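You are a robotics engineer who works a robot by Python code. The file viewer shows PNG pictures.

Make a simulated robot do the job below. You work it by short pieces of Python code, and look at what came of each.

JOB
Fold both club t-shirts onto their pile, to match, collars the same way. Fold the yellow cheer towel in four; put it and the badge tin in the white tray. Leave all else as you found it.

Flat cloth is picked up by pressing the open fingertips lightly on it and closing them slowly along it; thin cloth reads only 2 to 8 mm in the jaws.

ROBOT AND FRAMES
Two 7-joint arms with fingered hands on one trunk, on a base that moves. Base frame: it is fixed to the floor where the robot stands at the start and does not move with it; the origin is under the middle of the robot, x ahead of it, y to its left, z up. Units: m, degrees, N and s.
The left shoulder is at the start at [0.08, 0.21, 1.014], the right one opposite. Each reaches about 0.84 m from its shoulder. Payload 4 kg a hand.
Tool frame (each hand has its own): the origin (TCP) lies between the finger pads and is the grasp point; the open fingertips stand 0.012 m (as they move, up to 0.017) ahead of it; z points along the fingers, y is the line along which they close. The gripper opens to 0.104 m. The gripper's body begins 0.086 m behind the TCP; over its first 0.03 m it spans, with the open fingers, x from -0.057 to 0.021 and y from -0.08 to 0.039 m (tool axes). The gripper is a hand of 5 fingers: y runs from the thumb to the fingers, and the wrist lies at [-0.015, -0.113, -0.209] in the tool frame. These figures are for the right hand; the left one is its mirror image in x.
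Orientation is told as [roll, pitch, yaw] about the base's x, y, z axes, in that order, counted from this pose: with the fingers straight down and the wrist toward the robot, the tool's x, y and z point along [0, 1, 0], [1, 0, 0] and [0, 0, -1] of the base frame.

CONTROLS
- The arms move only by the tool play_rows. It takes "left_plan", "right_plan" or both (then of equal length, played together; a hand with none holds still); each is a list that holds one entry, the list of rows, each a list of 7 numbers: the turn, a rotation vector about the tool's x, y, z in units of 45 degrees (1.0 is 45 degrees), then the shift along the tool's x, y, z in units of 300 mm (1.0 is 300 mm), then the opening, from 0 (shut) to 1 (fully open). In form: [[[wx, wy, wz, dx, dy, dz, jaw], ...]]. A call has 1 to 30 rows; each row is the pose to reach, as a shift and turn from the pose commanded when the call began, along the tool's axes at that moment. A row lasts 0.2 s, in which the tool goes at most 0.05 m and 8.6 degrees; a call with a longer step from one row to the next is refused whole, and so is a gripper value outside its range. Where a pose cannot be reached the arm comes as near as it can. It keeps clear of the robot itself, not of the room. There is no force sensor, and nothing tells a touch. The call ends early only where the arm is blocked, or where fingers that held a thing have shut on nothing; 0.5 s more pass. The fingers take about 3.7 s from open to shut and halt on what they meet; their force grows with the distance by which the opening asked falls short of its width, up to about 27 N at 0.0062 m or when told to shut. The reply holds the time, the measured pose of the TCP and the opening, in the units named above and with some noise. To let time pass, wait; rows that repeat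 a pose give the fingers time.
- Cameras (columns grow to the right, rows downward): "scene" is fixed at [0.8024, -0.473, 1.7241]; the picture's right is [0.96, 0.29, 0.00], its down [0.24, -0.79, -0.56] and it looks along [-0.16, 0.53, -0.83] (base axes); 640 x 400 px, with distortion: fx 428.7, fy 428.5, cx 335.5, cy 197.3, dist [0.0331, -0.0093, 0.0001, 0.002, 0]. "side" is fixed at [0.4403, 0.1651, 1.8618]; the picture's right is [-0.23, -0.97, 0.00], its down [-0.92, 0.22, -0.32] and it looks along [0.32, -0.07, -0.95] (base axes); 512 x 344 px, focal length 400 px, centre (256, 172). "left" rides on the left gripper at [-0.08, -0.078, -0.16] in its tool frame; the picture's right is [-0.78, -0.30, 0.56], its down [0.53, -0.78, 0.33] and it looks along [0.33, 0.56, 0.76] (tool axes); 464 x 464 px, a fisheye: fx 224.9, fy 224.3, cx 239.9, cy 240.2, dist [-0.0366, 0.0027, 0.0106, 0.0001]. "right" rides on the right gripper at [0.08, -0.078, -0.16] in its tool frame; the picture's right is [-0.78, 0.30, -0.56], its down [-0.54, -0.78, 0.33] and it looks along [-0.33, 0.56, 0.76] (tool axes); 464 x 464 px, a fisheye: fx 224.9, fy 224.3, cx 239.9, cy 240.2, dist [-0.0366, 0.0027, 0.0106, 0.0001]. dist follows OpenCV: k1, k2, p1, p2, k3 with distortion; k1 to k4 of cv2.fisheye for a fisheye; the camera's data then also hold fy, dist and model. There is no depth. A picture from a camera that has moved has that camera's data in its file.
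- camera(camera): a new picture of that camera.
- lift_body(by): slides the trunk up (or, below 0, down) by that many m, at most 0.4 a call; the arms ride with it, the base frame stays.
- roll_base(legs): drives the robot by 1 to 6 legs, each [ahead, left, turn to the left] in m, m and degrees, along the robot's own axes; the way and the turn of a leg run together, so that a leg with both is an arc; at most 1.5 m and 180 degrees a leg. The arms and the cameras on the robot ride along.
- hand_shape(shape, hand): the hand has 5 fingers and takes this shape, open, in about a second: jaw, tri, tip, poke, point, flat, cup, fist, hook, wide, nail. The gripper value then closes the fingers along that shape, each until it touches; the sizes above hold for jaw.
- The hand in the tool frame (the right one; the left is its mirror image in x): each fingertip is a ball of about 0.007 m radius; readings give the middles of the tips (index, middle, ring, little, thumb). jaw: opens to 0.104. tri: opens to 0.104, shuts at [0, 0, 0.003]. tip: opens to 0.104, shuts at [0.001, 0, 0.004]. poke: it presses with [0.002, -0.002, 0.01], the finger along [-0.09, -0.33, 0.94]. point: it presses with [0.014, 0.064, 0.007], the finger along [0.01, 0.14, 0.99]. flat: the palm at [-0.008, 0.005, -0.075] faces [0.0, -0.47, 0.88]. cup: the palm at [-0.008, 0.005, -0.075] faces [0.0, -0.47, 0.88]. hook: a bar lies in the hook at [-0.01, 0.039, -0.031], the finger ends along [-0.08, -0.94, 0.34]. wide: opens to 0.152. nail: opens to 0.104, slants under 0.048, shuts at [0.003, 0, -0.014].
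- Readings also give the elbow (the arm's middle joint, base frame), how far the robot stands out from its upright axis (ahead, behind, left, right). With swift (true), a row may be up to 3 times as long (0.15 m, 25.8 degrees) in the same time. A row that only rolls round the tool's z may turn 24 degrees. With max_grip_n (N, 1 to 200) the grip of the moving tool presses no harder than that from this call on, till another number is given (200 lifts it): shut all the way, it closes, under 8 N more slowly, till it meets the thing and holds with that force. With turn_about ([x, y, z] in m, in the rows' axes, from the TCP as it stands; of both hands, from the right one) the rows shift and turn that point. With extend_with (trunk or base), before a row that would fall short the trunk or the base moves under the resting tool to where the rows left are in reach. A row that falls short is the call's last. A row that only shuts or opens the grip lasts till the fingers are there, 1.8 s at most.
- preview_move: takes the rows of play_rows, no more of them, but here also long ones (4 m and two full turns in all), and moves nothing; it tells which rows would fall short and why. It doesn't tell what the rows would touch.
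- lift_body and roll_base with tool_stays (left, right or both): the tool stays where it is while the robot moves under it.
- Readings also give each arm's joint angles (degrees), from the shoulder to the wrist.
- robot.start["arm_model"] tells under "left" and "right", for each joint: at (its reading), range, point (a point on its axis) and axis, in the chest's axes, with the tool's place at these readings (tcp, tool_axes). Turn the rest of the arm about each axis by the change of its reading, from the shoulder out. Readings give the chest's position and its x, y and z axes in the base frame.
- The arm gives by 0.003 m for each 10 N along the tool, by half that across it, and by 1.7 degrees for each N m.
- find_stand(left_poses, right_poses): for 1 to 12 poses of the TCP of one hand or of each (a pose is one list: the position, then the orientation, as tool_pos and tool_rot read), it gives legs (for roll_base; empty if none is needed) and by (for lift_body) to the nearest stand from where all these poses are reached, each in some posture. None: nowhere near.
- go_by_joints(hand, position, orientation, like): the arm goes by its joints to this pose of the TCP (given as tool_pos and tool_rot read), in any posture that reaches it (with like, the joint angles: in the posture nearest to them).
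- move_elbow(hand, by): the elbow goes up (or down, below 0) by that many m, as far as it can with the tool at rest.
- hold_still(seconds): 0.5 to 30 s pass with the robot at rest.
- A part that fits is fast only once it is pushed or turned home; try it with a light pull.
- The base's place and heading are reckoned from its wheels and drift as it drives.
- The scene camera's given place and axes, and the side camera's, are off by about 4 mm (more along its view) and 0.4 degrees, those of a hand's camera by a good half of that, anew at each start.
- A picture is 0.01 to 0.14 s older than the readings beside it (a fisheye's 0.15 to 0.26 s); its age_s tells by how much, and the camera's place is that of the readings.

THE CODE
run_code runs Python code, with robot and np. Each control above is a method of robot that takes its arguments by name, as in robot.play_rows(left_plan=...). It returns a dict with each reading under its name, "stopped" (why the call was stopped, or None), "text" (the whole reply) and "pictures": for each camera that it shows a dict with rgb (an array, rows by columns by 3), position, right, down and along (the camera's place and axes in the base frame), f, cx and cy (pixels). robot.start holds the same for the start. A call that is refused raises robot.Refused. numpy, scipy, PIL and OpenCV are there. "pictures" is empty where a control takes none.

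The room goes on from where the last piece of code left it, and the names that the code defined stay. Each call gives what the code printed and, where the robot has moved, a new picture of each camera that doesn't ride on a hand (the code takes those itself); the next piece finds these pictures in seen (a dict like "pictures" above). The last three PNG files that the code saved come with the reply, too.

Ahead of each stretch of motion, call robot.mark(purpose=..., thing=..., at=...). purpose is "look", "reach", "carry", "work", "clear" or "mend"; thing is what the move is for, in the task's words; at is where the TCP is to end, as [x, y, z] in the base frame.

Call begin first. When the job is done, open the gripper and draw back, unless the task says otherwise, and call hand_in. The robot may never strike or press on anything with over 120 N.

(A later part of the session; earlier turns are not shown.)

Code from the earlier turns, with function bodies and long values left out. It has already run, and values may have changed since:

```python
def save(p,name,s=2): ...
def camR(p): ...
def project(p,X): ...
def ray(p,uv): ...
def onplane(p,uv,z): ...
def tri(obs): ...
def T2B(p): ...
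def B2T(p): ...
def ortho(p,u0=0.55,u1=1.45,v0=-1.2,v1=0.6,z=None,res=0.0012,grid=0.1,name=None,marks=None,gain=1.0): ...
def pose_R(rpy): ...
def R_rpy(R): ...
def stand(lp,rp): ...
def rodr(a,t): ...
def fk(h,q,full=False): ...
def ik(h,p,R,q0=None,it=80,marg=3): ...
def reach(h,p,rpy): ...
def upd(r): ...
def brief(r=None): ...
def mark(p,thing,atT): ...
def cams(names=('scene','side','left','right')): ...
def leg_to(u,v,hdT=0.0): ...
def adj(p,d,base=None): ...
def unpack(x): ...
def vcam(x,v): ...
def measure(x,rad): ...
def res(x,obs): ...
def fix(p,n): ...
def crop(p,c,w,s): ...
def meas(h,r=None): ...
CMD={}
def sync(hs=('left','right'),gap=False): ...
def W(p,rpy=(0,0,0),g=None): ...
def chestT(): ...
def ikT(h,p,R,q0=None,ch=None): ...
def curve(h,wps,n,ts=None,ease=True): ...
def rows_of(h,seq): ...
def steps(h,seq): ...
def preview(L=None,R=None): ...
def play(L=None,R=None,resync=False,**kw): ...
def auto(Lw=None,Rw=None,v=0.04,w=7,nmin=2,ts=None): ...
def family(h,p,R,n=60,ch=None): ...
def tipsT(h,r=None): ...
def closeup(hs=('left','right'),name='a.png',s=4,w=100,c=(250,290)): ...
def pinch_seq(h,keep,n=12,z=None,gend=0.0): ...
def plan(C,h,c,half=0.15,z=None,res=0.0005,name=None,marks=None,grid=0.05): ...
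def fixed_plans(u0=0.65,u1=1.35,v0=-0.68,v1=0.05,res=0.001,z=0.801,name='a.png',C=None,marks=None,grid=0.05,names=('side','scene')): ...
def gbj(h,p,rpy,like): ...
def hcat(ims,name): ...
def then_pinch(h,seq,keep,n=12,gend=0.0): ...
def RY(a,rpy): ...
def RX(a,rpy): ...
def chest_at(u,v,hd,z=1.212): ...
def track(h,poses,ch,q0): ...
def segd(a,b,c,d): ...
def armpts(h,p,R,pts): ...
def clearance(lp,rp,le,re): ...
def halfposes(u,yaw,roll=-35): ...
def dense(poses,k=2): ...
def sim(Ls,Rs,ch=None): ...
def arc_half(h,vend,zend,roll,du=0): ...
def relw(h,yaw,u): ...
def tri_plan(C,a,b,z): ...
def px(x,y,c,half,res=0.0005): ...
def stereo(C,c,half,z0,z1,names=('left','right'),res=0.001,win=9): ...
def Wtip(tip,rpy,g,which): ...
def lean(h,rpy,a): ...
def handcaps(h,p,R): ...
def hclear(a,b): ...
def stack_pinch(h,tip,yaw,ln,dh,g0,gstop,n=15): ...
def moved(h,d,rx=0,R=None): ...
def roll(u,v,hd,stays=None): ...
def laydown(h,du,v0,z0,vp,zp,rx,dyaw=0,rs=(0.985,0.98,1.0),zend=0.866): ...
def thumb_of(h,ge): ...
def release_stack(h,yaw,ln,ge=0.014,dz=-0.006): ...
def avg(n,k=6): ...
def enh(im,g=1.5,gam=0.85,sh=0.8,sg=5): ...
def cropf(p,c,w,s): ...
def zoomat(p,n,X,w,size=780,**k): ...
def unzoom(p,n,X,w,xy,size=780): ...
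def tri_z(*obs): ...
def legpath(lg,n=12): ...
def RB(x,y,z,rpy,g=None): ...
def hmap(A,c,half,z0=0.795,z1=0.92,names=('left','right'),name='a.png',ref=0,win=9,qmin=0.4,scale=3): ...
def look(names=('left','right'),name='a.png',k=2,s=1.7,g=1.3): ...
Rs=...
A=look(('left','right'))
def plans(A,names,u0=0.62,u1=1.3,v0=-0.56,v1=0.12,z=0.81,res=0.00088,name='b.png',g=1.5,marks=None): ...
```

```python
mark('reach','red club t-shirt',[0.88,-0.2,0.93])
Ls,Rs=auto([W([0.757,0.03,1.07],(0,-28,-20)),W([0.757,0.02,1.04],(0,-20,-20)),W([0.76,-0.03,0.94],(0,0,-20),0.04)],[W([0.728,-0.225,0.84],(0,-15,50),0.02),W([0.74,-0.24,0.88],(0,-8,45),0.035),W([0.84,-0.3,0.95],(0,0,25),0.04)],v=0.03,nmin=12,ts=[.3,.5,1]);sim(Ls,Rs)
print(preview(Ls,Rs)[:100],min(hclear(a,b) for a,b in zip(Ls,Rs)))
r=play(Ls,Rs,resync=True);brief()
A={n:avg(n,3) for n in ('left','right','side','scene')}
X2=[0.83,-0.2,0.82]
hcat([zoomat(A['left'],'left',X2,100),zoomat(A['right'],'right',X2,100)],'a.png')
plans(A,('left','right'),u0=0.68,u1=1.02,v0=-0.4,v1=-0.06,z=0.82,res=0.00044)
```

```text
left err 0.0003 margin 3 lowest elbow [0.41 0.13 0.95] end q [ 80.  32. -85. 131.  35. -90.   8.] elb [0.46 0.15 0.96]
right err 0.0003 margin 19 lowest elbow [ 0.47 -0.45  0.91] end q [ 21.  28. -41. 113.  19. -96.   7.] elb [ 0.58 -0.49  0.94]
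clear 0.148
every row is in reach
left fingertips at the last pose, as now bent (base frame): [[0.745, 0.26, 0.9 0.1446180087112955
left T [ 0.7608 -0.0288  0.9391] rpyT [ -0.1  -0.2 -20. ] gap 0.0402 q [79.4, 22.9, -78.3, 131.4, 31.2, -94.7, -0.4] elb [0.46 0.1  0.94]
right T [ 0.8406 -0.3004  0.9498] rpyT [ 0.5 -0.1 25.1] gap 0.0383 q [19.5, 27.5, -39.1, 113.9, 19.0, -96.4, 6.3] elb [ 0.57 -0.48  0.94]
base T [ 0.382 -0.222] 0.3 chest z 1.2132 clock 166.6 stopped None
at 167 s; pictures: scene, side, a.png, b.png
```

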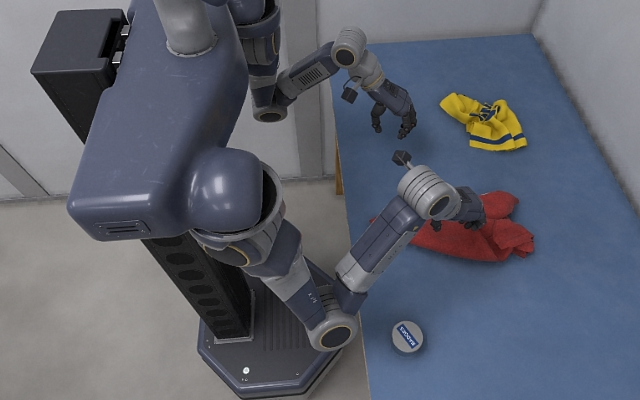

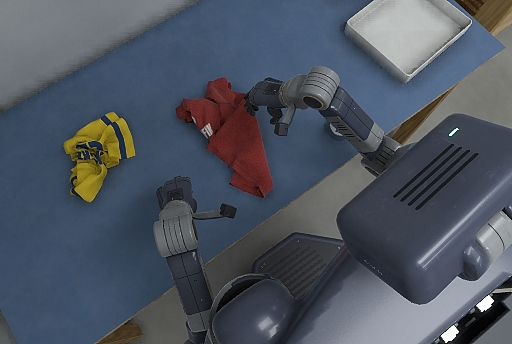

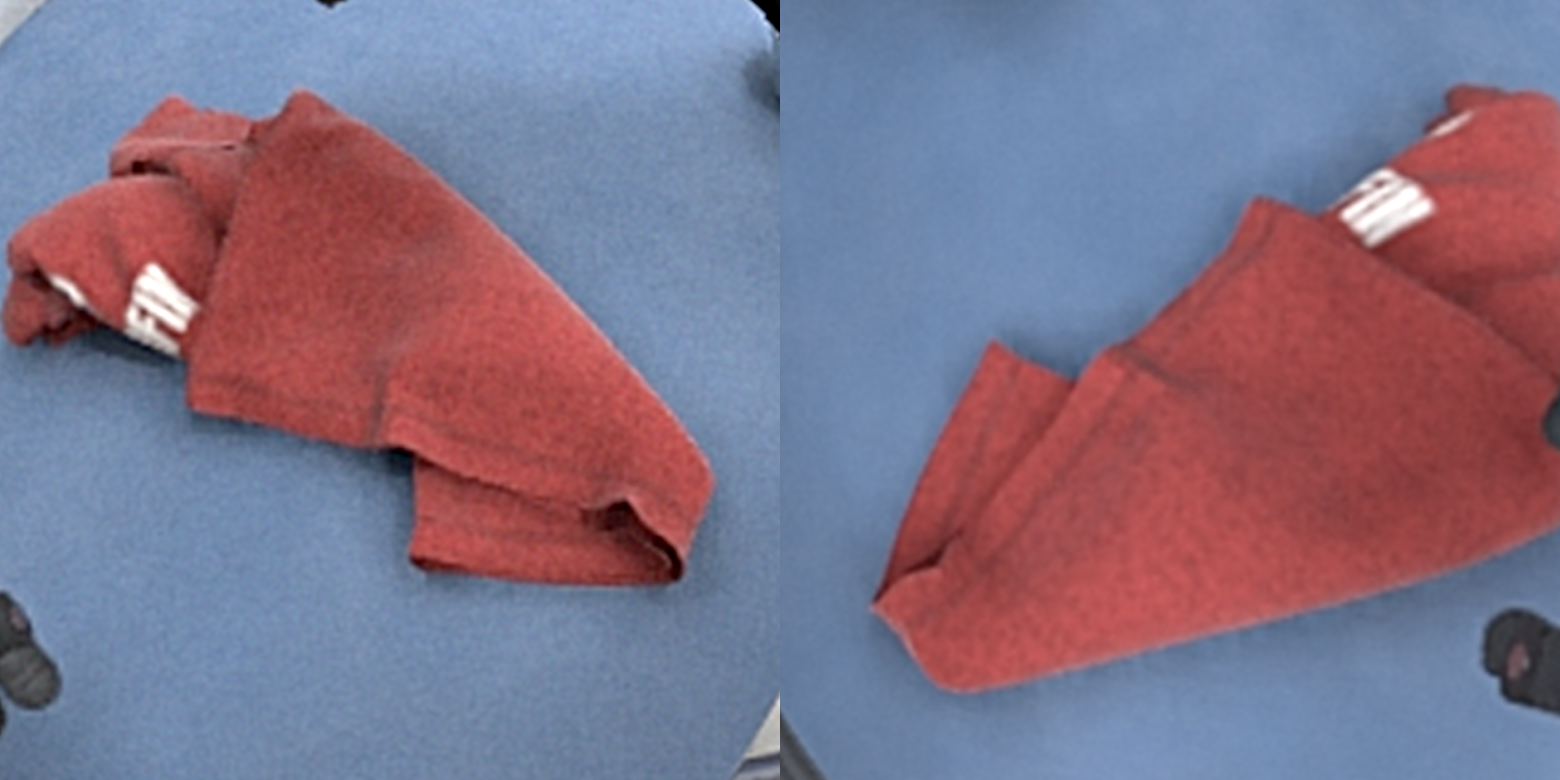

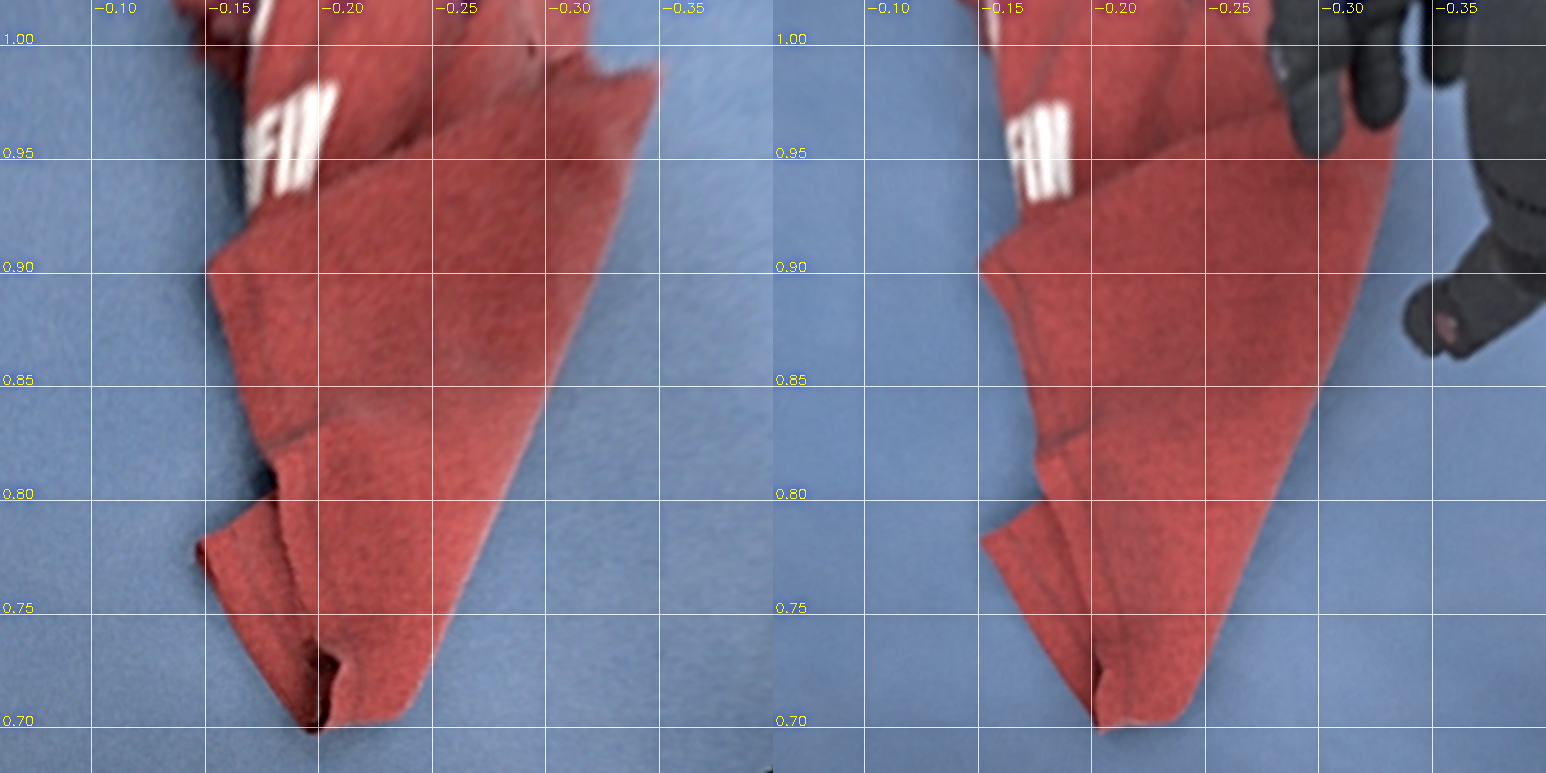

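```python
zl=(A['left'],'left',X2,100);zr=(A['right'],'right',X2,100)
print('R',tri_z((*zl,(192,408)),(*zr,(476,197))),'L',tri_z((*zl,(411,552)),(*zr,(215,342))),'kink',tri_z((*zl,(378,443)),(*zr,(335,346))),'N',tri_z((*zl,(157,265)),(*zr,(655,207))))
o=(0,28,72)
_,s1=auto(None,[W([0.875,-0.2,0.9],(0,18,55),0.04),Wtip([0.897,-0.134,0.84],o,0.04,'fingers'),Wtip([0.897,-0.134,0.8088],o,0.04,'fingers')],v=0.03,nmin=10,ts=[.45,.8,1])
old=CMD['right'];CMD['right']=s1[-1];s2=curve('right',[W([0.888,-0.166,0.8195],o,0.0)],9,ease=False);CMD['right']=old
sim(None,s1+s2);print(preview(None,(s1+s2)[:30])[:100],min(hclear(CMD['left'],b) for b in s1+s2))
```

```text
R (array([ 0.902, -0.151,  0.82 ]), array([0.7, 0.8])) L (array([ 0.784, -0.15 ,  0.815]), array([0.1, 0.1])) kink (array([ 0.82 , -0.177,  0.822]), array([0.6, 0.7])) N (array([ 0.952, -0.196,  0.845]), array([1.1, 1.3]))
right err 0.0002 margin 19 lowest elbow [ 0.59 -0.48  0.95] end q [-12.  55. -46.  48.  41. -84. -27.] elb [ 0.7  -0.39  1.03]
every row is in reach
right fingertips at the last pose, as now bent (base frame): [[0.877, 0.209, 0 0.05250304429731459
at 167 s; pictures: scene, side
```

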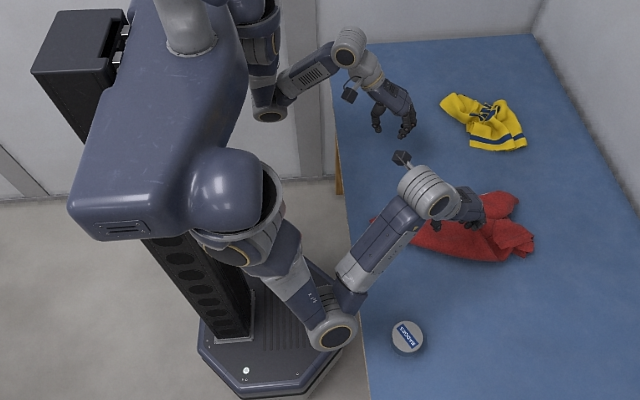

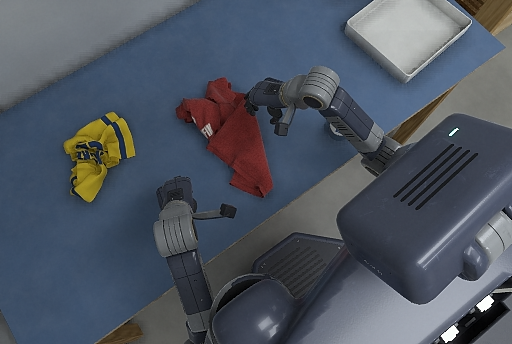

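```python
old=CMD['right'];CMD['right']=s1[-1];s2=curve('right',[W([0.888,-0.166,0.8165],o,0.0)],9,ease=False);CMD['right']=old
mark('reach','red club t-shirt',[0.888,-0.166,0.817])
r=play(None,s1+s2+[s2[-1]]);brief()
A={n:avg(n,2) for n in ('left','right')}
hcat([zoomat(A['left'],'left',[0.88,-0.17,0.83],60),zoomat(A['right'],'right',[0.88,-0.17,0.82],90)],'a.png')
```

```text
left T [ 0.7609 -0.0284  0.939 ] rpyT [ -0.2  -0.1 -20. ] gap 0.0402 q [79.8, 22.6, -78.6, 131.5, 31.1, -94.6, -0.6] elb [0.46 0.1  0.94]
right T [ 0.8887 -0.1655  0.816 ] rpyT [-0.4 28.2 72. ] gap 0.0057 q [-12.6, 54.8, -46.3, 47.7, 39.8, -83.7, -27.3] elb [ 0.7  -0.39  1.03]
base T [ 0.382 -0.222] 0.3 chest z 1.214 clock 171.9 stopped None
at 172 s; pictures: scene, side, a.png
```

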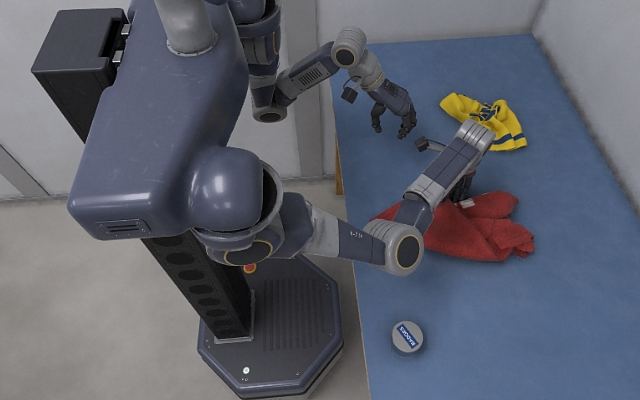

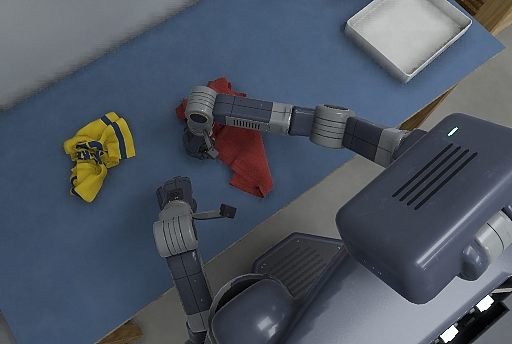

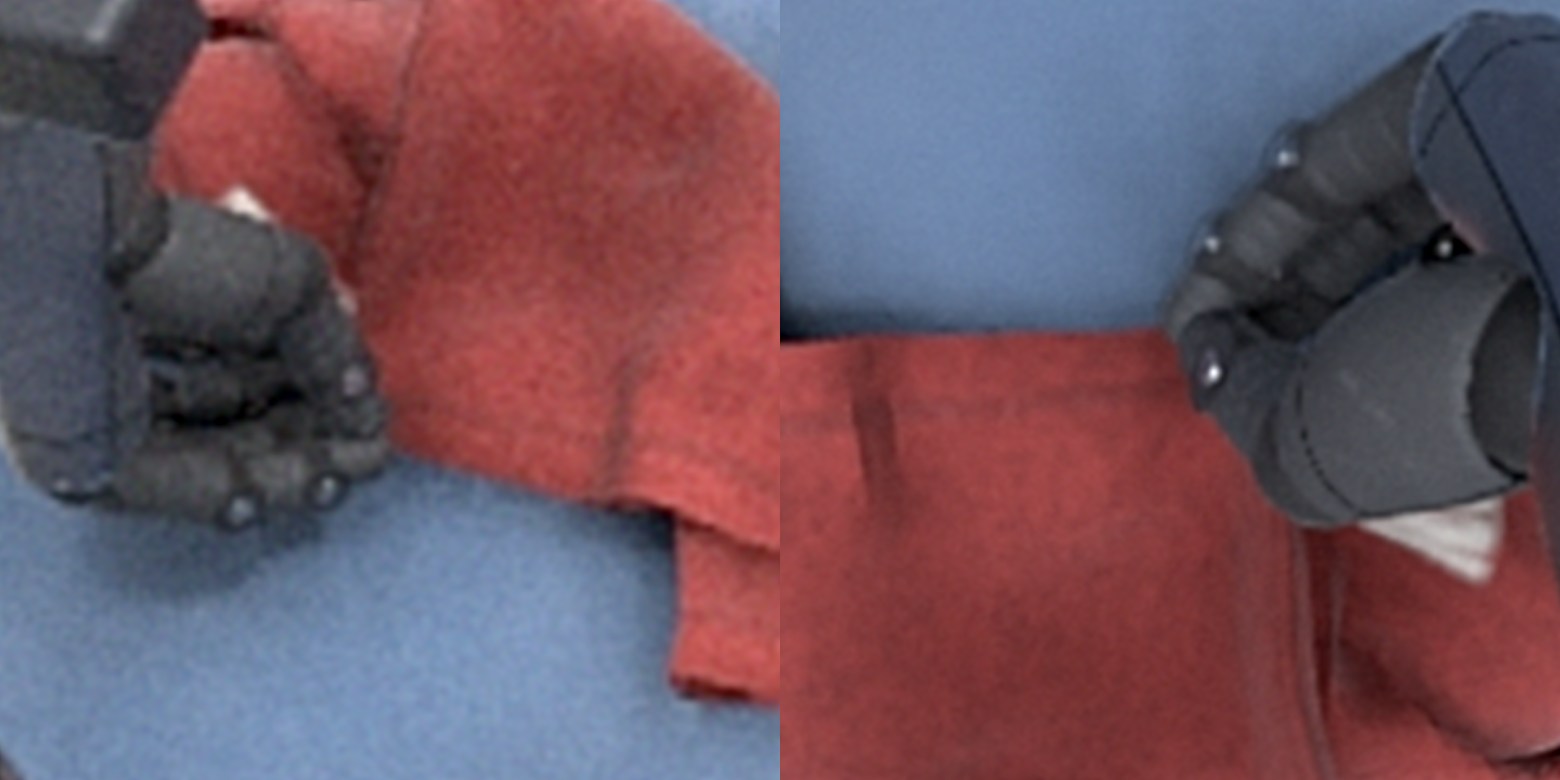

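```python
mark('work','red club t-shirt',[0.8,-0.42,0.93])
Ls,Rs=auto([W([0.76,-0.04,0.935],(0,0,-22)),W([0.765,-0.09,0.9],(0,0,-30)),W([0.772,-0.135,0.87],(0,0,-35))],[W([0.872,-0.2,0.89],(0,18,58)),W([0.835,-0.31,0.945],(0,5,30)),W([0.8,-0.42,0.93],(0,0,5))],v=0.03,nmin=12,ts=[.3,.65,1]);sim(Ls,Rs)
print(preview(Ls,Rs)[:100],min(hclear(a,b) for a,b in zip(Ls,Rs)))
r=play(Ls,Rs,resync=True);brief()
A={n:avg(n,3) for n in ('left','right','side','scene')}
X2=[0.79,-0.18,0.82]
hcat([zoomat(A['left'],'left',X2,120),zoomat(A['right'],'right',X2,100)],'a.png')
plans(A,('left','right'),u0=0.66,u1=1.0,v0=-0.4,v1=-0.06,z=0.81,res=0.00044,marks=tipsT('left'))
```

```text
left err 0.0002 margin 16 lowest elbow [0.47 0.07 0.92] end q [ 72.  15. -93. 119.  20. -81.  -5.] elb [0.47 0.07 0.92]
right err 0.0003 margin 14 lowest elbow [ 0.49 -0.46  0.92] end q [ 38.  11. -36. 126.   9. -97.  -1.] elb [ 0.49 -0.46  0.92]
clear 0.064
every row is in reach
left fingertips at the last pose, as now bent (base frame): [[0.789, 0.159, 0. 0.06323197322459934
left T [ 0.7716 -0.1347  0.8696] rpyT [  0.2   0.4 -34.8] gap 0.0402 q [72.1, 15.6, -93.4, 119.6, 20.6, -80.9, -4.8] elb [0.47 0.07 0.92]
right T [ 0.7999 -0.4202  0.9301] rpyT [-0.  -0.3  4.8] gap 0.0008 q [36.7, 10.4, -35.3, 126.2, 8.7, -97.0, -0.4] elb [ 0.49 -0.46  0.92]
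base T [ 0.382 -0.222] 0.3 chest z 1.2132 clock 176.3 stopped None
at 176 s; pictures: scene, side, a.png, b.png
```

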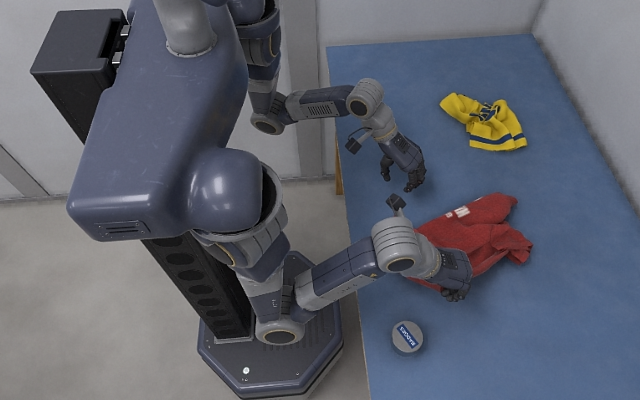

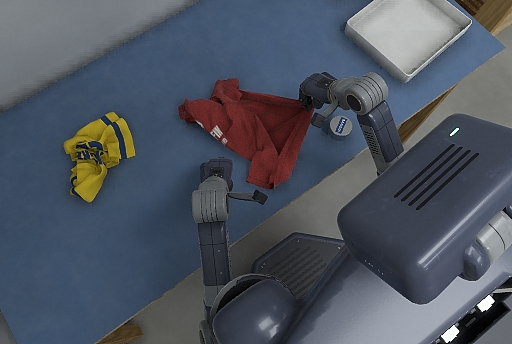

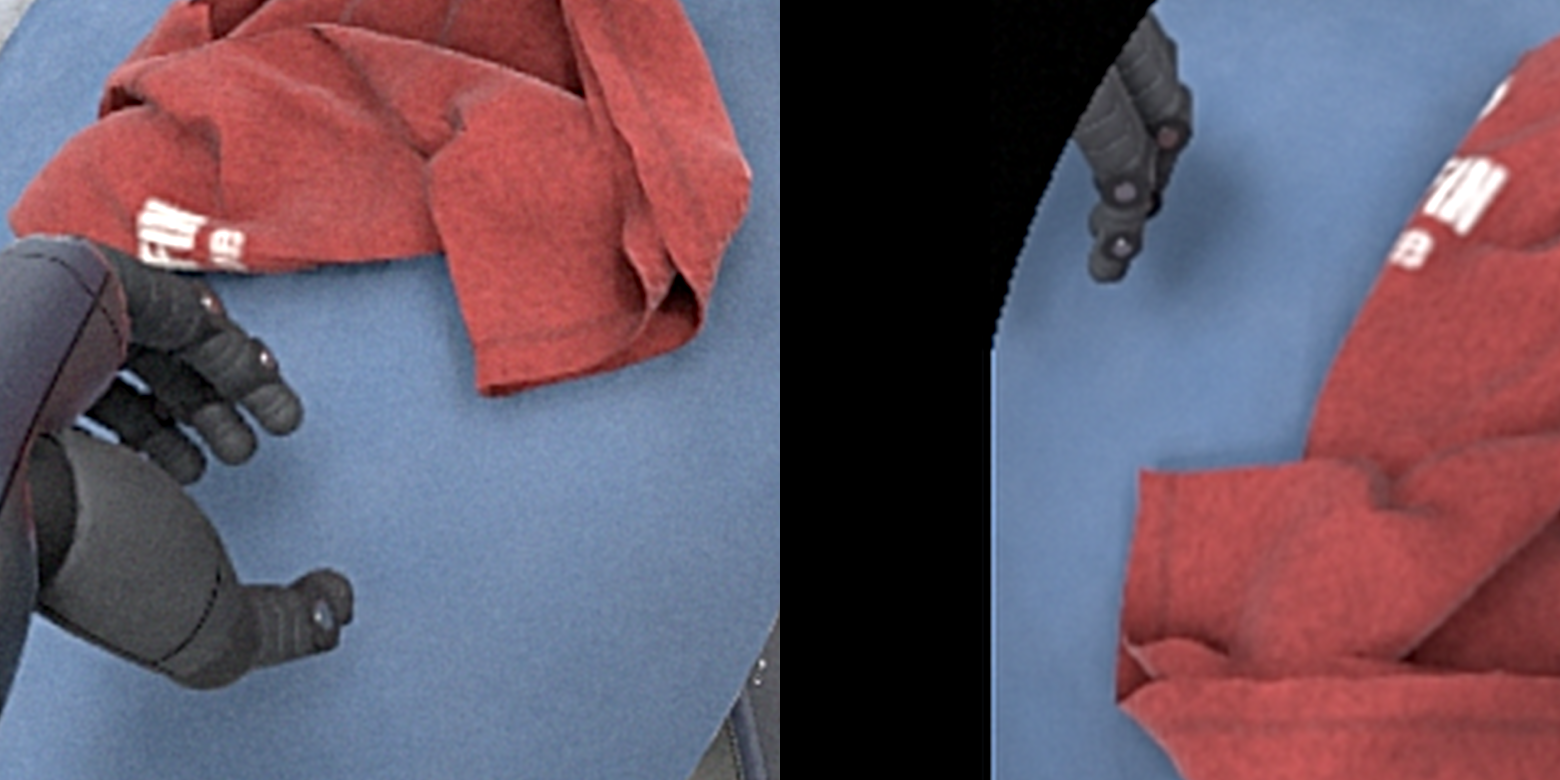

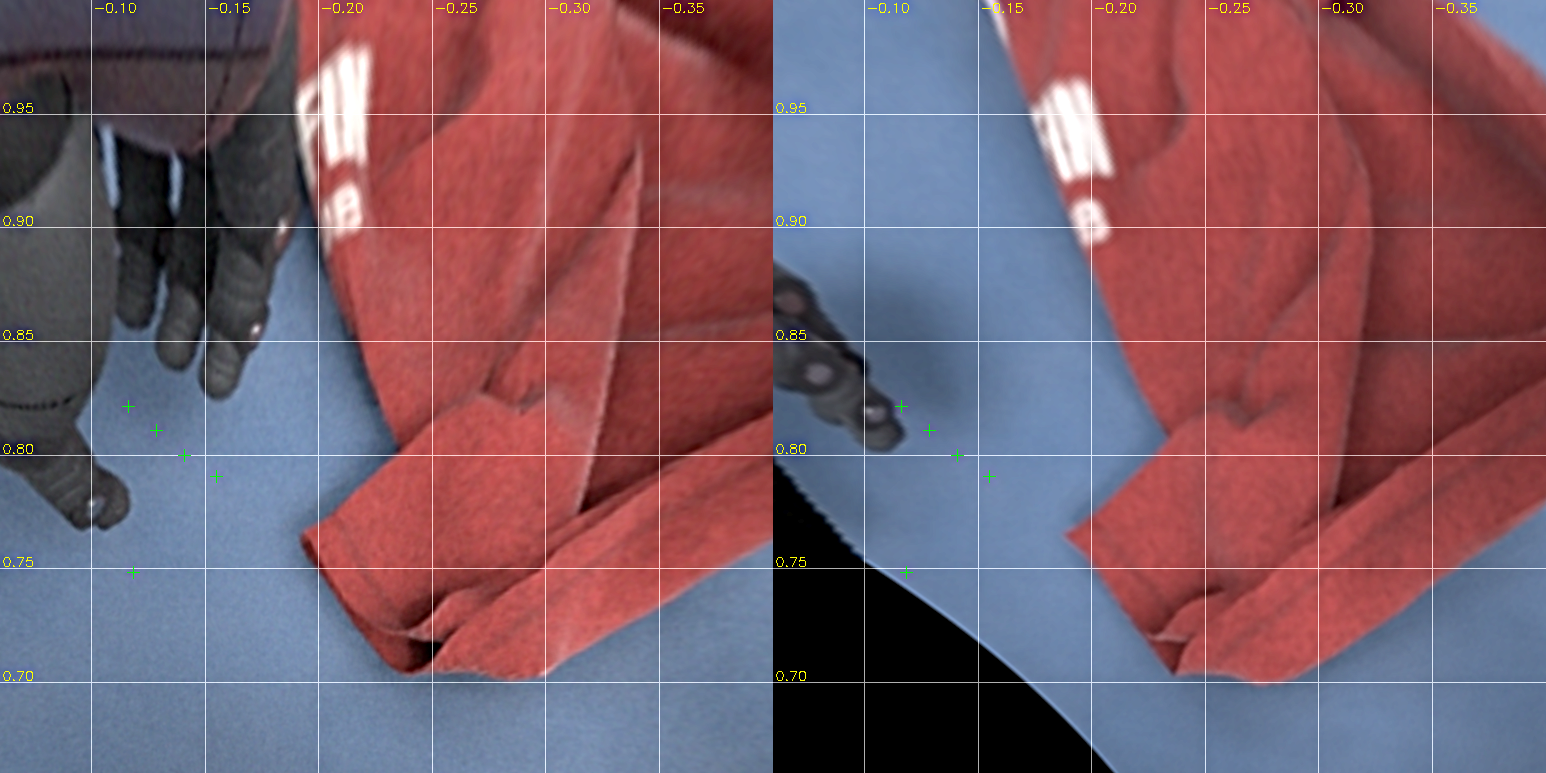

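```python
o=(0,-22,-80)
s1,_=auto([Wtip([0.762,-0.176,0.835],o,0.036,'thumb'),Wtip([0.762,-0.176,0.8085],o,0.036,'thumb')],None,v=0.025,nmin=8,ts=[.75,1])
old=CMD['left'];CMD['left']=s1[-1];s2=curve('left',[W([0.766,-0.21,0.8148],o,0.0)],9,ease=False);CMD['left']=old
sim(s1+s2,None);print(preview((s1+s2)[:30],None)[:100],min(hclear(b,CMD['right']) for b in s1+s2))
mark('reach','red club t-shirt',[0.766,-0.21,0.815])
r=play(s1+s2+[s2[-1]],None);brief()
A={n:avg(n,2) for n in ('left','right')}
hcat([zoomat(A['left'],'left',[0.766,-0.21,0.82],90),zoomat(A['right'],'right',[0.766,-0.21,0.82],70)],'a.png')
```

```text
left err 0.0002 margin 28 lowest elbow [0.47 0.08 0.92] end q [ 69.  23. -94.  94.  76. -61. -68.] elb [0.48 0.11 0.94]
every row is in reach
left fingertips at the last pose, as now bent (base frame): [[0.797, 0.073, 0. 0.15606571525707919
left T [ 0.7659 -0.2106  0.8157] rpyT [ -0.1 -22.  -80. ] gap 0.0051 q [70.3, 22.3, -93.8, 94.3, 75.0, -62.4, -68.2] elb [0.48 0.1  0.94]
right T [ 0.7997 -0.4201  0.9296] rpyT [-0.1 -0.3  4.9] gap 0.0008 q [36.7, 10.3, -35.3, 126.1, 8.6, -96.9, -0.5] elb [ 0.48 -0.46  0.92]
base T [ 0.382 -0.222] 0.3 chest z 1.2132 clock 181.5 stopped None
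at 182 s; pictures: scene, side, a.png
```

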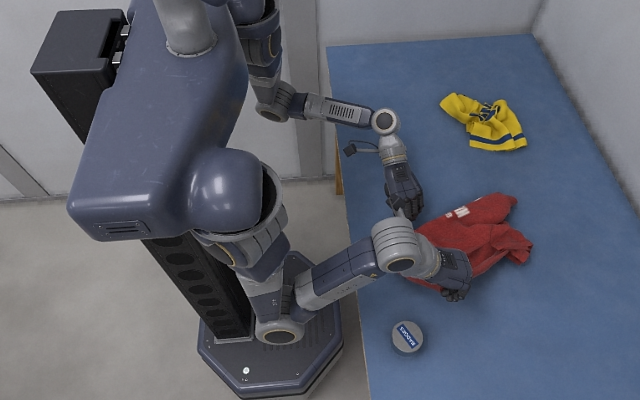

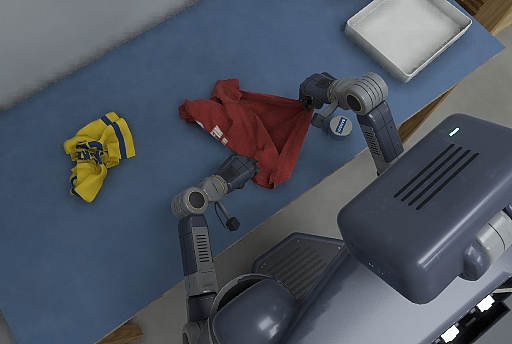

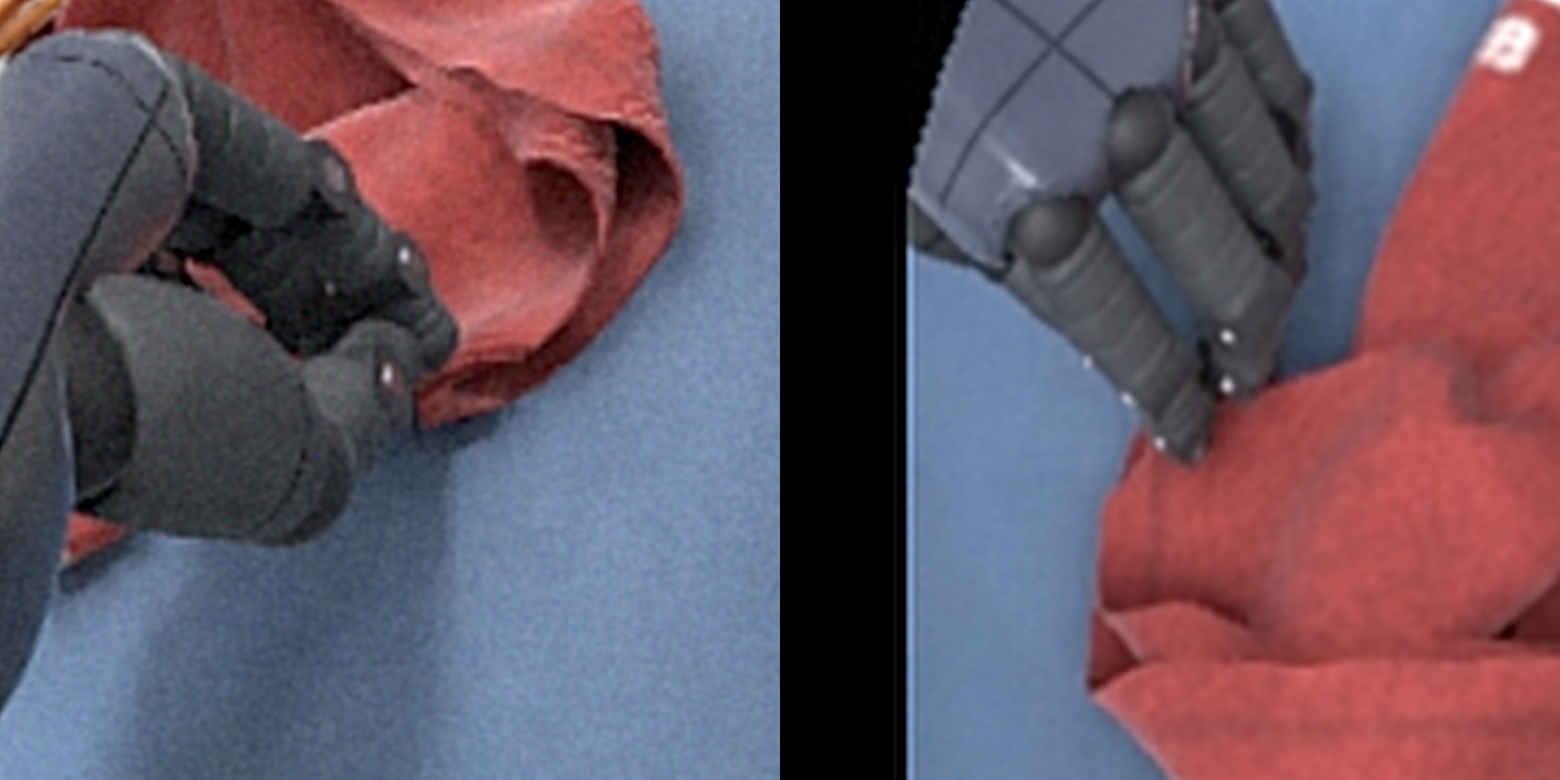

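```python
def layposes(u,yaw0,yaw1,v0=-0.07,v1=-0.55):
    return dense([((u,v0,1.33),pose_R((0,-30,yaw0))),((u,v0-0.03,1.26),pose_R((0,-27,yaw0))),((u,(v0+v1)/2,1.04),pose_R((0,-15,(yaw0+yaw1)/2))),((u,v1,0.83),pose_R((0,0,yaw1)))],3)
def bodyclear(ch,els,h):
    c,Rc=ch;m=9
    for q,pts in els:
        for t in np.linspace(0,1,6):
            x=Rc.T@(pts[3]*(1-t)+pts[5]*t-c);d=np.maximum(np.abs(x-[0.0,0,0.06])-[0.1,0.29,0.1],0);m=min(m,np.linalg.norm(d)-0.045)
    return m
qL=np.array([60,90,-70,100,60,-70,30.]);qR=np.array([20,95,-50,90,50,-90,40.])
for hd in (25,40,55):
  for u in (0.42,0.5):
    for v in (-0.42,-0.5,-0.58):
      for (l0,l1,r0,r1) in ((30,10,50,60),(45,30,60,75)):
        ch=chest_at(u,v,hd);lp=layposes(0.835,l0,l1);rp=layposes(1.17,r0,r1)
        a=track('left',lp,ch,qL)
        if a[0]>2e-3: continue
        b=track('right',rp,ch,qR)
        if b[0]<2e-3: print(hd,u,v,(l0,l1,r0,r1),round(a[1]),round(b[1]),round(clearance(lp,rp,a[2],b[2]),3),round(bodyclear(ch,a[2],'left'),3),a[2][-1][0].round(),b[2][0][0].round(),b[2][-1][1][3].round(2))
```

```text
25 0.5 -0.42 (30, 10, 50, 60) 6 18 0.016 0.027 [ -46.   79. -113.   71.   51.  -79.  117.] [ -4. 106. -49.  28.  54. -56.   5.] [ 0.83 -0.73  1.02]
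40 0.42 -0.42 (30, 10, 50, 60) 8 18 -0.016 0.059 [-59.  73. -98.  45.  45. -68.  90.] [ 15. 106. -42.  24.  57. -56.  -6.] [ 0.83 -0.66  1.04]
40 0.42 -0.42 (45, 30, 60, 75) 3 9 -0.03 0.046 [-70.  73. -95.  29.  47. -77. 101.] [ 13. 109. -37.  11.  68. -57. -27.] [ 0.86 -0.64  1.07]
40 0.5 -0.42 (30, 10, 50, 60) 6 21 -0.013 0.002 [ -57.   76. -108.   64.   47.  -75.  107.] [ 21. 100. -45.  52.  50. -66.  14.] [ 0.83 -0.69  1.  ]
40 0.5 -0.42 (45, 30, 60, 75) 3 25 -0.027 -0.013 [ -65.   75. -104.   53.   52.  -85.  117.] [ 22.  99. -41.  48.  61. -65.  -1.] [ 0.86 -0.68  1.01]
40 0.5 -0.5 (30, 10, 50, 60) 13 18 0.031 0.052 [ -40.   72. -106.   80.   37.  -79.  105.] [  6. 106. -49.  29.  48. -57.  11.] [ 0.85 -0.76  1.  ]
40 0.5 -0.5 (45, 30, 60, 75) 7 18 0.01 0.036 [ -48.   73. -104.   71.   44.  -89.  119.] [  6. 106. -43.  24.  59. -56.  -7.] [ 0.87 -0.74  1.  ]
55 0.42 -0.42 (30, 10, 50, 60) 8 18 -0.05 0.011 [-74.  73. -96.  35.  46. -61.  81.] [ 40.  99. -37.  46.  53. -65.   1.] [ 0.83 -0.62  1.03]
55 0.42 -0.42 (45, 30, 60, 75) 4 23 -0.053 -0.014 [-87.  73. -92.  15.  49. -69.  90.] [ 40. 100. -33.  39.  63. -66. -15.] [ 0.86 -0.61  1.06]
55 0.42 -0.5 (30, 10, 50, 60) 12 19 -0.008 0.058 [-56.  71. -96.  53.  40. -63.  81.] [ 26. 105. -41.  25.  51. -57.  -2.] [ 0.83 -0.68  1.02]
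55 0.42 -0.5 (45, 30, 60, 75) 8 13 -0.022 0.041 [-65.  72. -94.  42.  42. -74.  96.] [ 26. 108. -36.  15.  62. -57. -21.] [ 0.85 -0.67  1.04]
55 0.5 -0.42 (30, 10, 50, 60) 6 3 -0.038 -0.028 [ -67.   75. -104.   59.   45.  -71.   98.] [ 43.  95. -39.  67.  49. -75.  16.] [ 0.83 -0.63  0.98]
55 0.5 -0.42 (45, 30, 60, 75) 3 8 -0.057 -0.03 [-76.  73. -99.  47.  47. -82. 109.] [ 44.  94. -35.  63.  59. -73.   2.] [ 0.86 -0.63  1.  ]
55 0.5 -0.5 (30, 10, 50, 60) 12 5 -0.007 0.03 [ -50.   71. -103.   74.   36.  -73.   95.] [ 31. 100. -44.  52.  45. -67.  17.] [ 0.84 -0.71  0.98]
55 0.5 -0.5 (45, 30, 60, 75) 7 12 -0.026 0.004 [ -59.   72. -101.   65.   42.  -83.  110.] [ 32.  99. -39.  48.  55. -65.   2.] [ 0.86 -0.7   0.99]
55 0.5 -0.58 (30, 10, 50, 60) 16 12 0.042 0.073 [ -34.   67. -101.   84.   30.  -72.   88.] [ 16. 106. -47.  27.  44. -57.  13.] [ 0.86 -0.77  0.98]
55 0.5 -0.58 (45, 30, 60, 75) 11 18 0.017 0.053 [ -42.   69. -101.   78.   34.  -84.  106.] [ 17. 106. -42.  22.  54. -55.  -4.] [ 0.87 -0.76  0.99]
at 182 s; pictures: none, as the robot has not moved
```

```python
mark('work','red club t-shirt',[1.0,-0.25,1.34])
Lw=[W([0.775,-0.17,0.9],(0,-18,-60)),W([0.83,-0.11,1.08],(0,-18,-35)),W([0.93,-0.105,1.34],(0,-30,-15))]
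Rw=[W([0.805,-0.425,0.96],(0,-3,5)),W([0.87,-0.415,1.09],(0,-15,5)),W([1.04,-0.405,1.34],(0,-30,5))]
Ls,Rs=auto(Lw,Rw,v=0.036,nmin=18,ts=[.22,.52,1]);sim(Ls,Rs);print(len(Ls),preview(Ls,Rs)[:100],max(np.linalg.norm(a[0]-b[0]) for a,b in zip(Ls,Rs)))
r=play(Ls,Rs,resync=True);brief()
A=look(k=1)
```

```text
left err 0.0002 margin 21 lowest elbow [0.47 0.11 0.94] end q [ 29.  97. -36.  95.  53. -93.  33.] elb [0.71 0.15 1.23]
right err 0.0002 margin 8 lowest elbow [ 0.49 -0.46  0.92] end q [ 15.  89. -19.  75.  25. -90.  11.] elb [ 0.75 -0.51  1.19]
clear 0.176
25 every row is in reach
left fingertips at the last pose, as now bent (base frame): [[0.909, 0.258, 1. 0.3195309061734092
STOPPED stopped in row 6 (left hand): the held thing left the tool; the commanded pose is now the measured one
left T [ 0.7712 -0.1812  0.8751] rpyT [ -0.2 -19.4 -65.4] gap 0.0 q [82.9, 22.5, -100.0, 110.9, 61.1, -63.0, -45.5] elb [0.45 0.11 0.94]
right T [ 0.8028 -0.425   0.9481] rpyT [ 0.  -2.1  5. ] gap 0.0008 q [36.8, 13.2, -34.1, 127.6, 10.8, -98.8, 0.1] elb [ 0.5  -0.47  0.92]
base T [ 0.382 -0.222] 0.3 chest z 1.2132 clock 183.1 stopped stopped in row 6 (left hand): the held thing left the tool; the commanded pose is now the measured one
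at 183 s; pictures: scene, side, a.png
```

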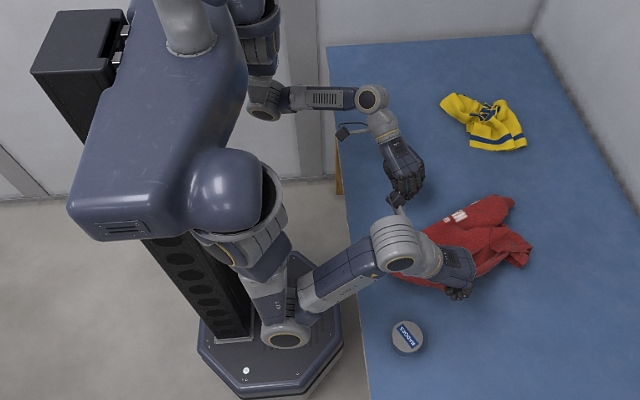

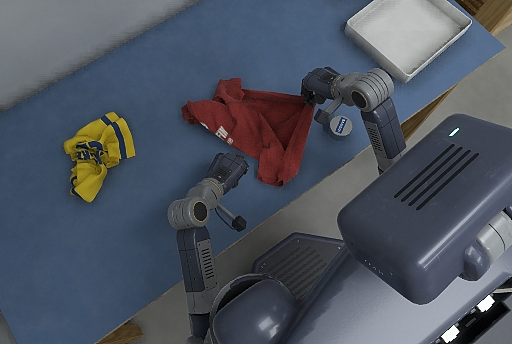

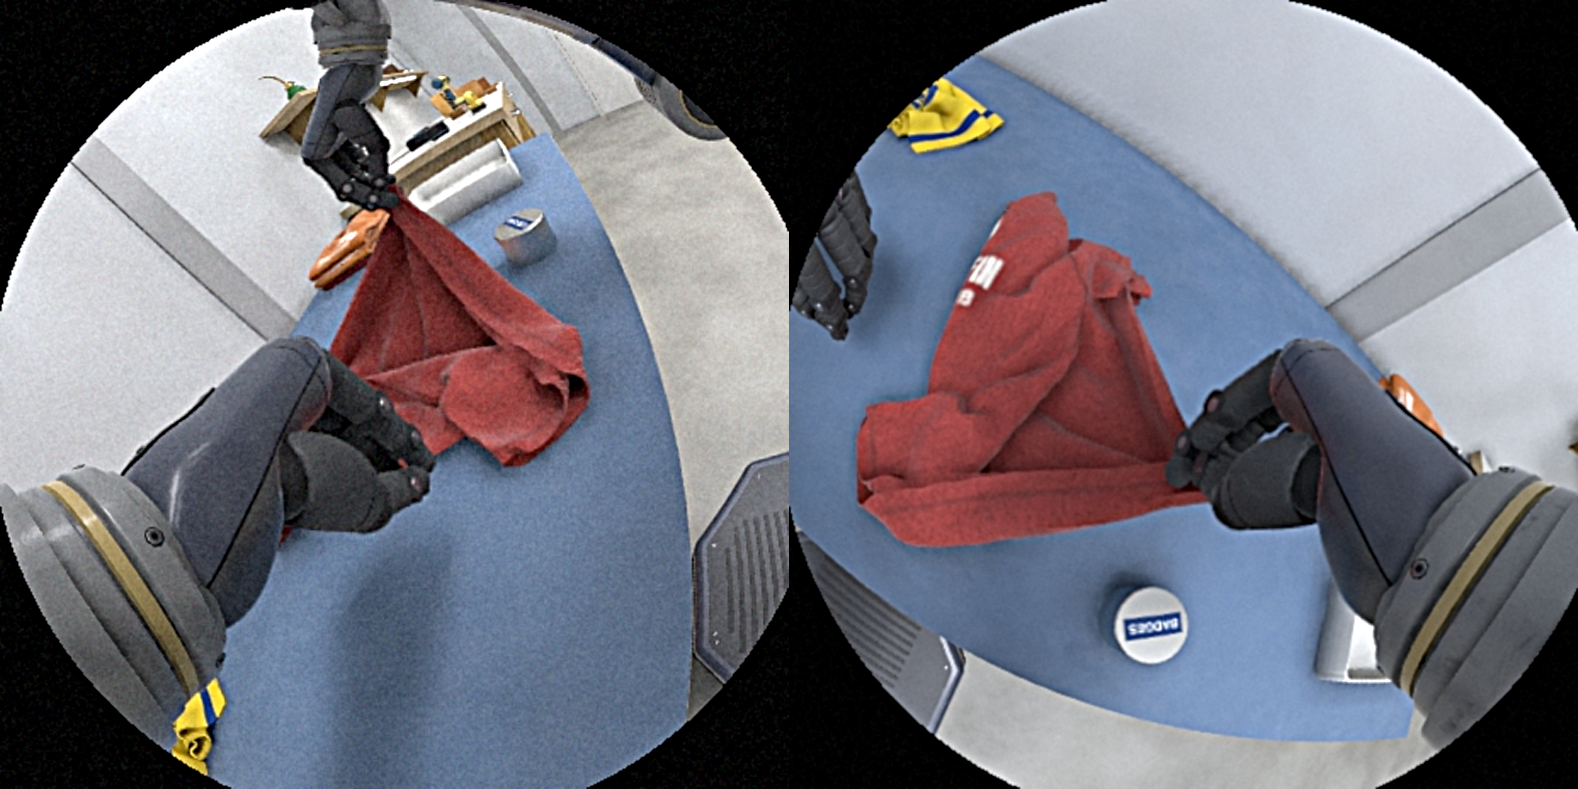

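```python
A={n:avg(n,3) for n in ('left','right','side','scene')}
X2=[0.77,-0.25,0.82]
hcat([zoomat(A['left'],'left',X2,60),zoomat(A['right'],'right',X2,60)],'a.png')
plans(A,('left','right'),u0=0.66,u1=0.9,v0=-0.38,v1=-0.14,z=0.815,res=0.00031)
```

```text
at 184 s; pictures: a.png, b.png
```

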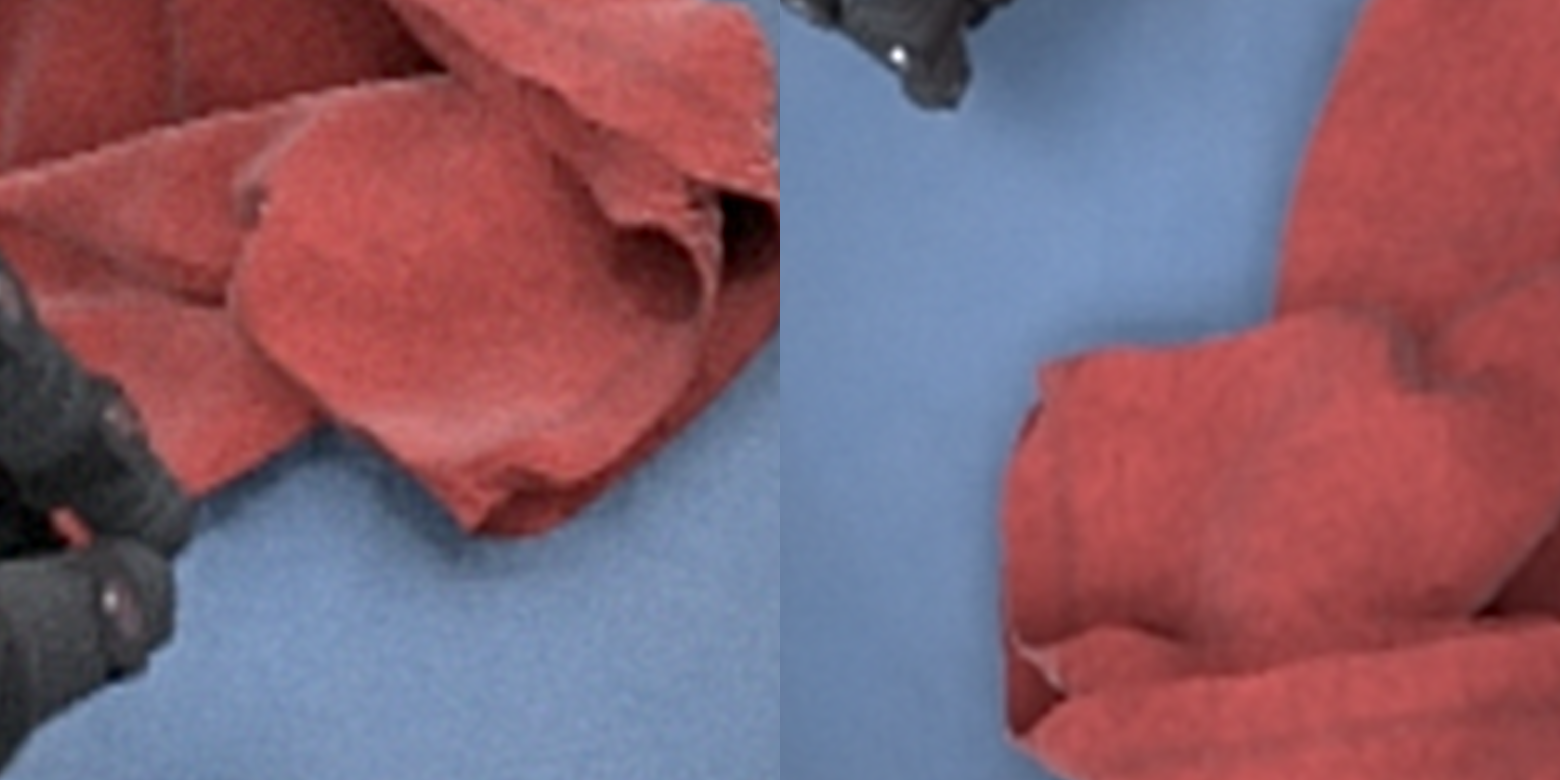

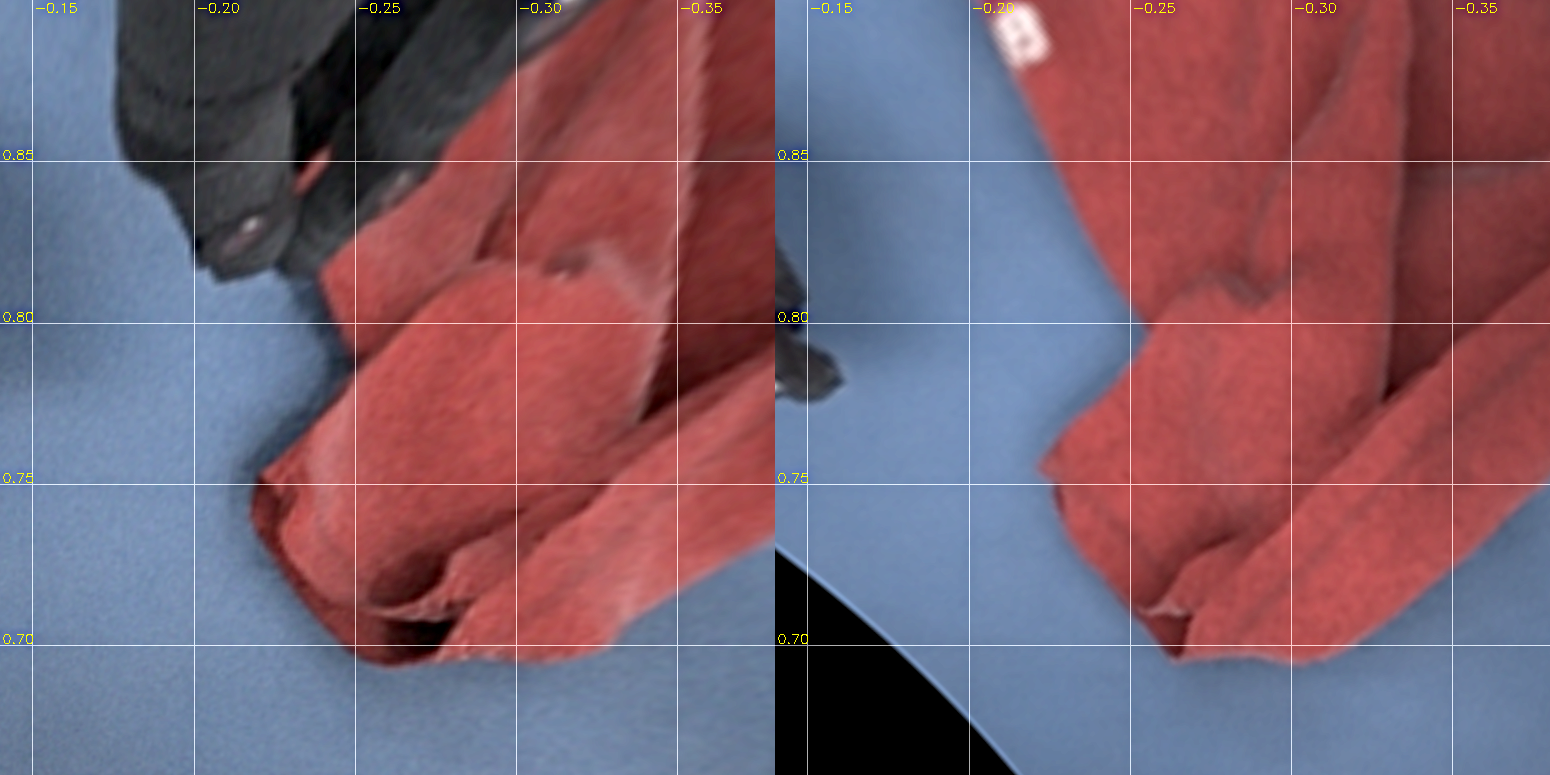

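```python
CMD['left']=(CMD['left'][0],CMD['left'][1],0.0);CMD['right']=(CMD['right'][0],CMD['right'][1],0.0)
mark('mend','red club t-shirt',[0.753,-0.25,0.811])
o=(0,-2.5,-84)
s1,_=auto([W([0.757,-0.225,0.86],(0,-8,-78),0.035),W([0.751,-0.237,0.835],o,0.044),W([0.751,-0.237,0.8105],o,0.044)],None,v=0.025,nmin=11,ts=[.5,.75,1])
print(preview(s1,None)[:30],min(hclear(b,CMD['right']) for b in s1))
r=play(s1+then_pinch('left',s1,0.75,n=13),None);brief();print(tipsT('left').round(4))
A={n:avg(n,2) for n in ('left','right')}
hcat([zoomat(A['left'],'left',[0.755,-0.25,0.82],70),zoomat(A['right'],'right',[0.755,-0.25,0.82],60)],'a.png')
```

```text
every row is in reach
left fin 0.1340407909200385
left T [ 0.7529 -0.252   0.8121] rpyT [  0.   -2.6 -83.9] gap 0.0067 q [38.3, 31.5, -83.6, 95.9, 55.0, -65.9, -38.1] elb [0.57 0.1  0.96]
right T [ 0.8028 -0.4251  0.9479] rpyT [ 0.  -2.1  5. ] gap 0.0008 q [36.8, 13.1, -34.1, 127.6, 10.8, -98.8, 0.1] elb [ 0.5  -0.47  0.92]
base T [ 0.382 -0.222] 0.3 chest z 1.2132 clock 189.2 stopped None
[[ 0.7439 -0.2633  0.8095]
 [ 0.7648 -0.2621  0.8098]
 [ 0.7809 -0.2566  0.8115]
 [ 0.7965 -0.2563  0.8256]
 [ 0.7492 -0.2499  0.8117]]
at 189 s; pictures: scene, side, a.png
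```

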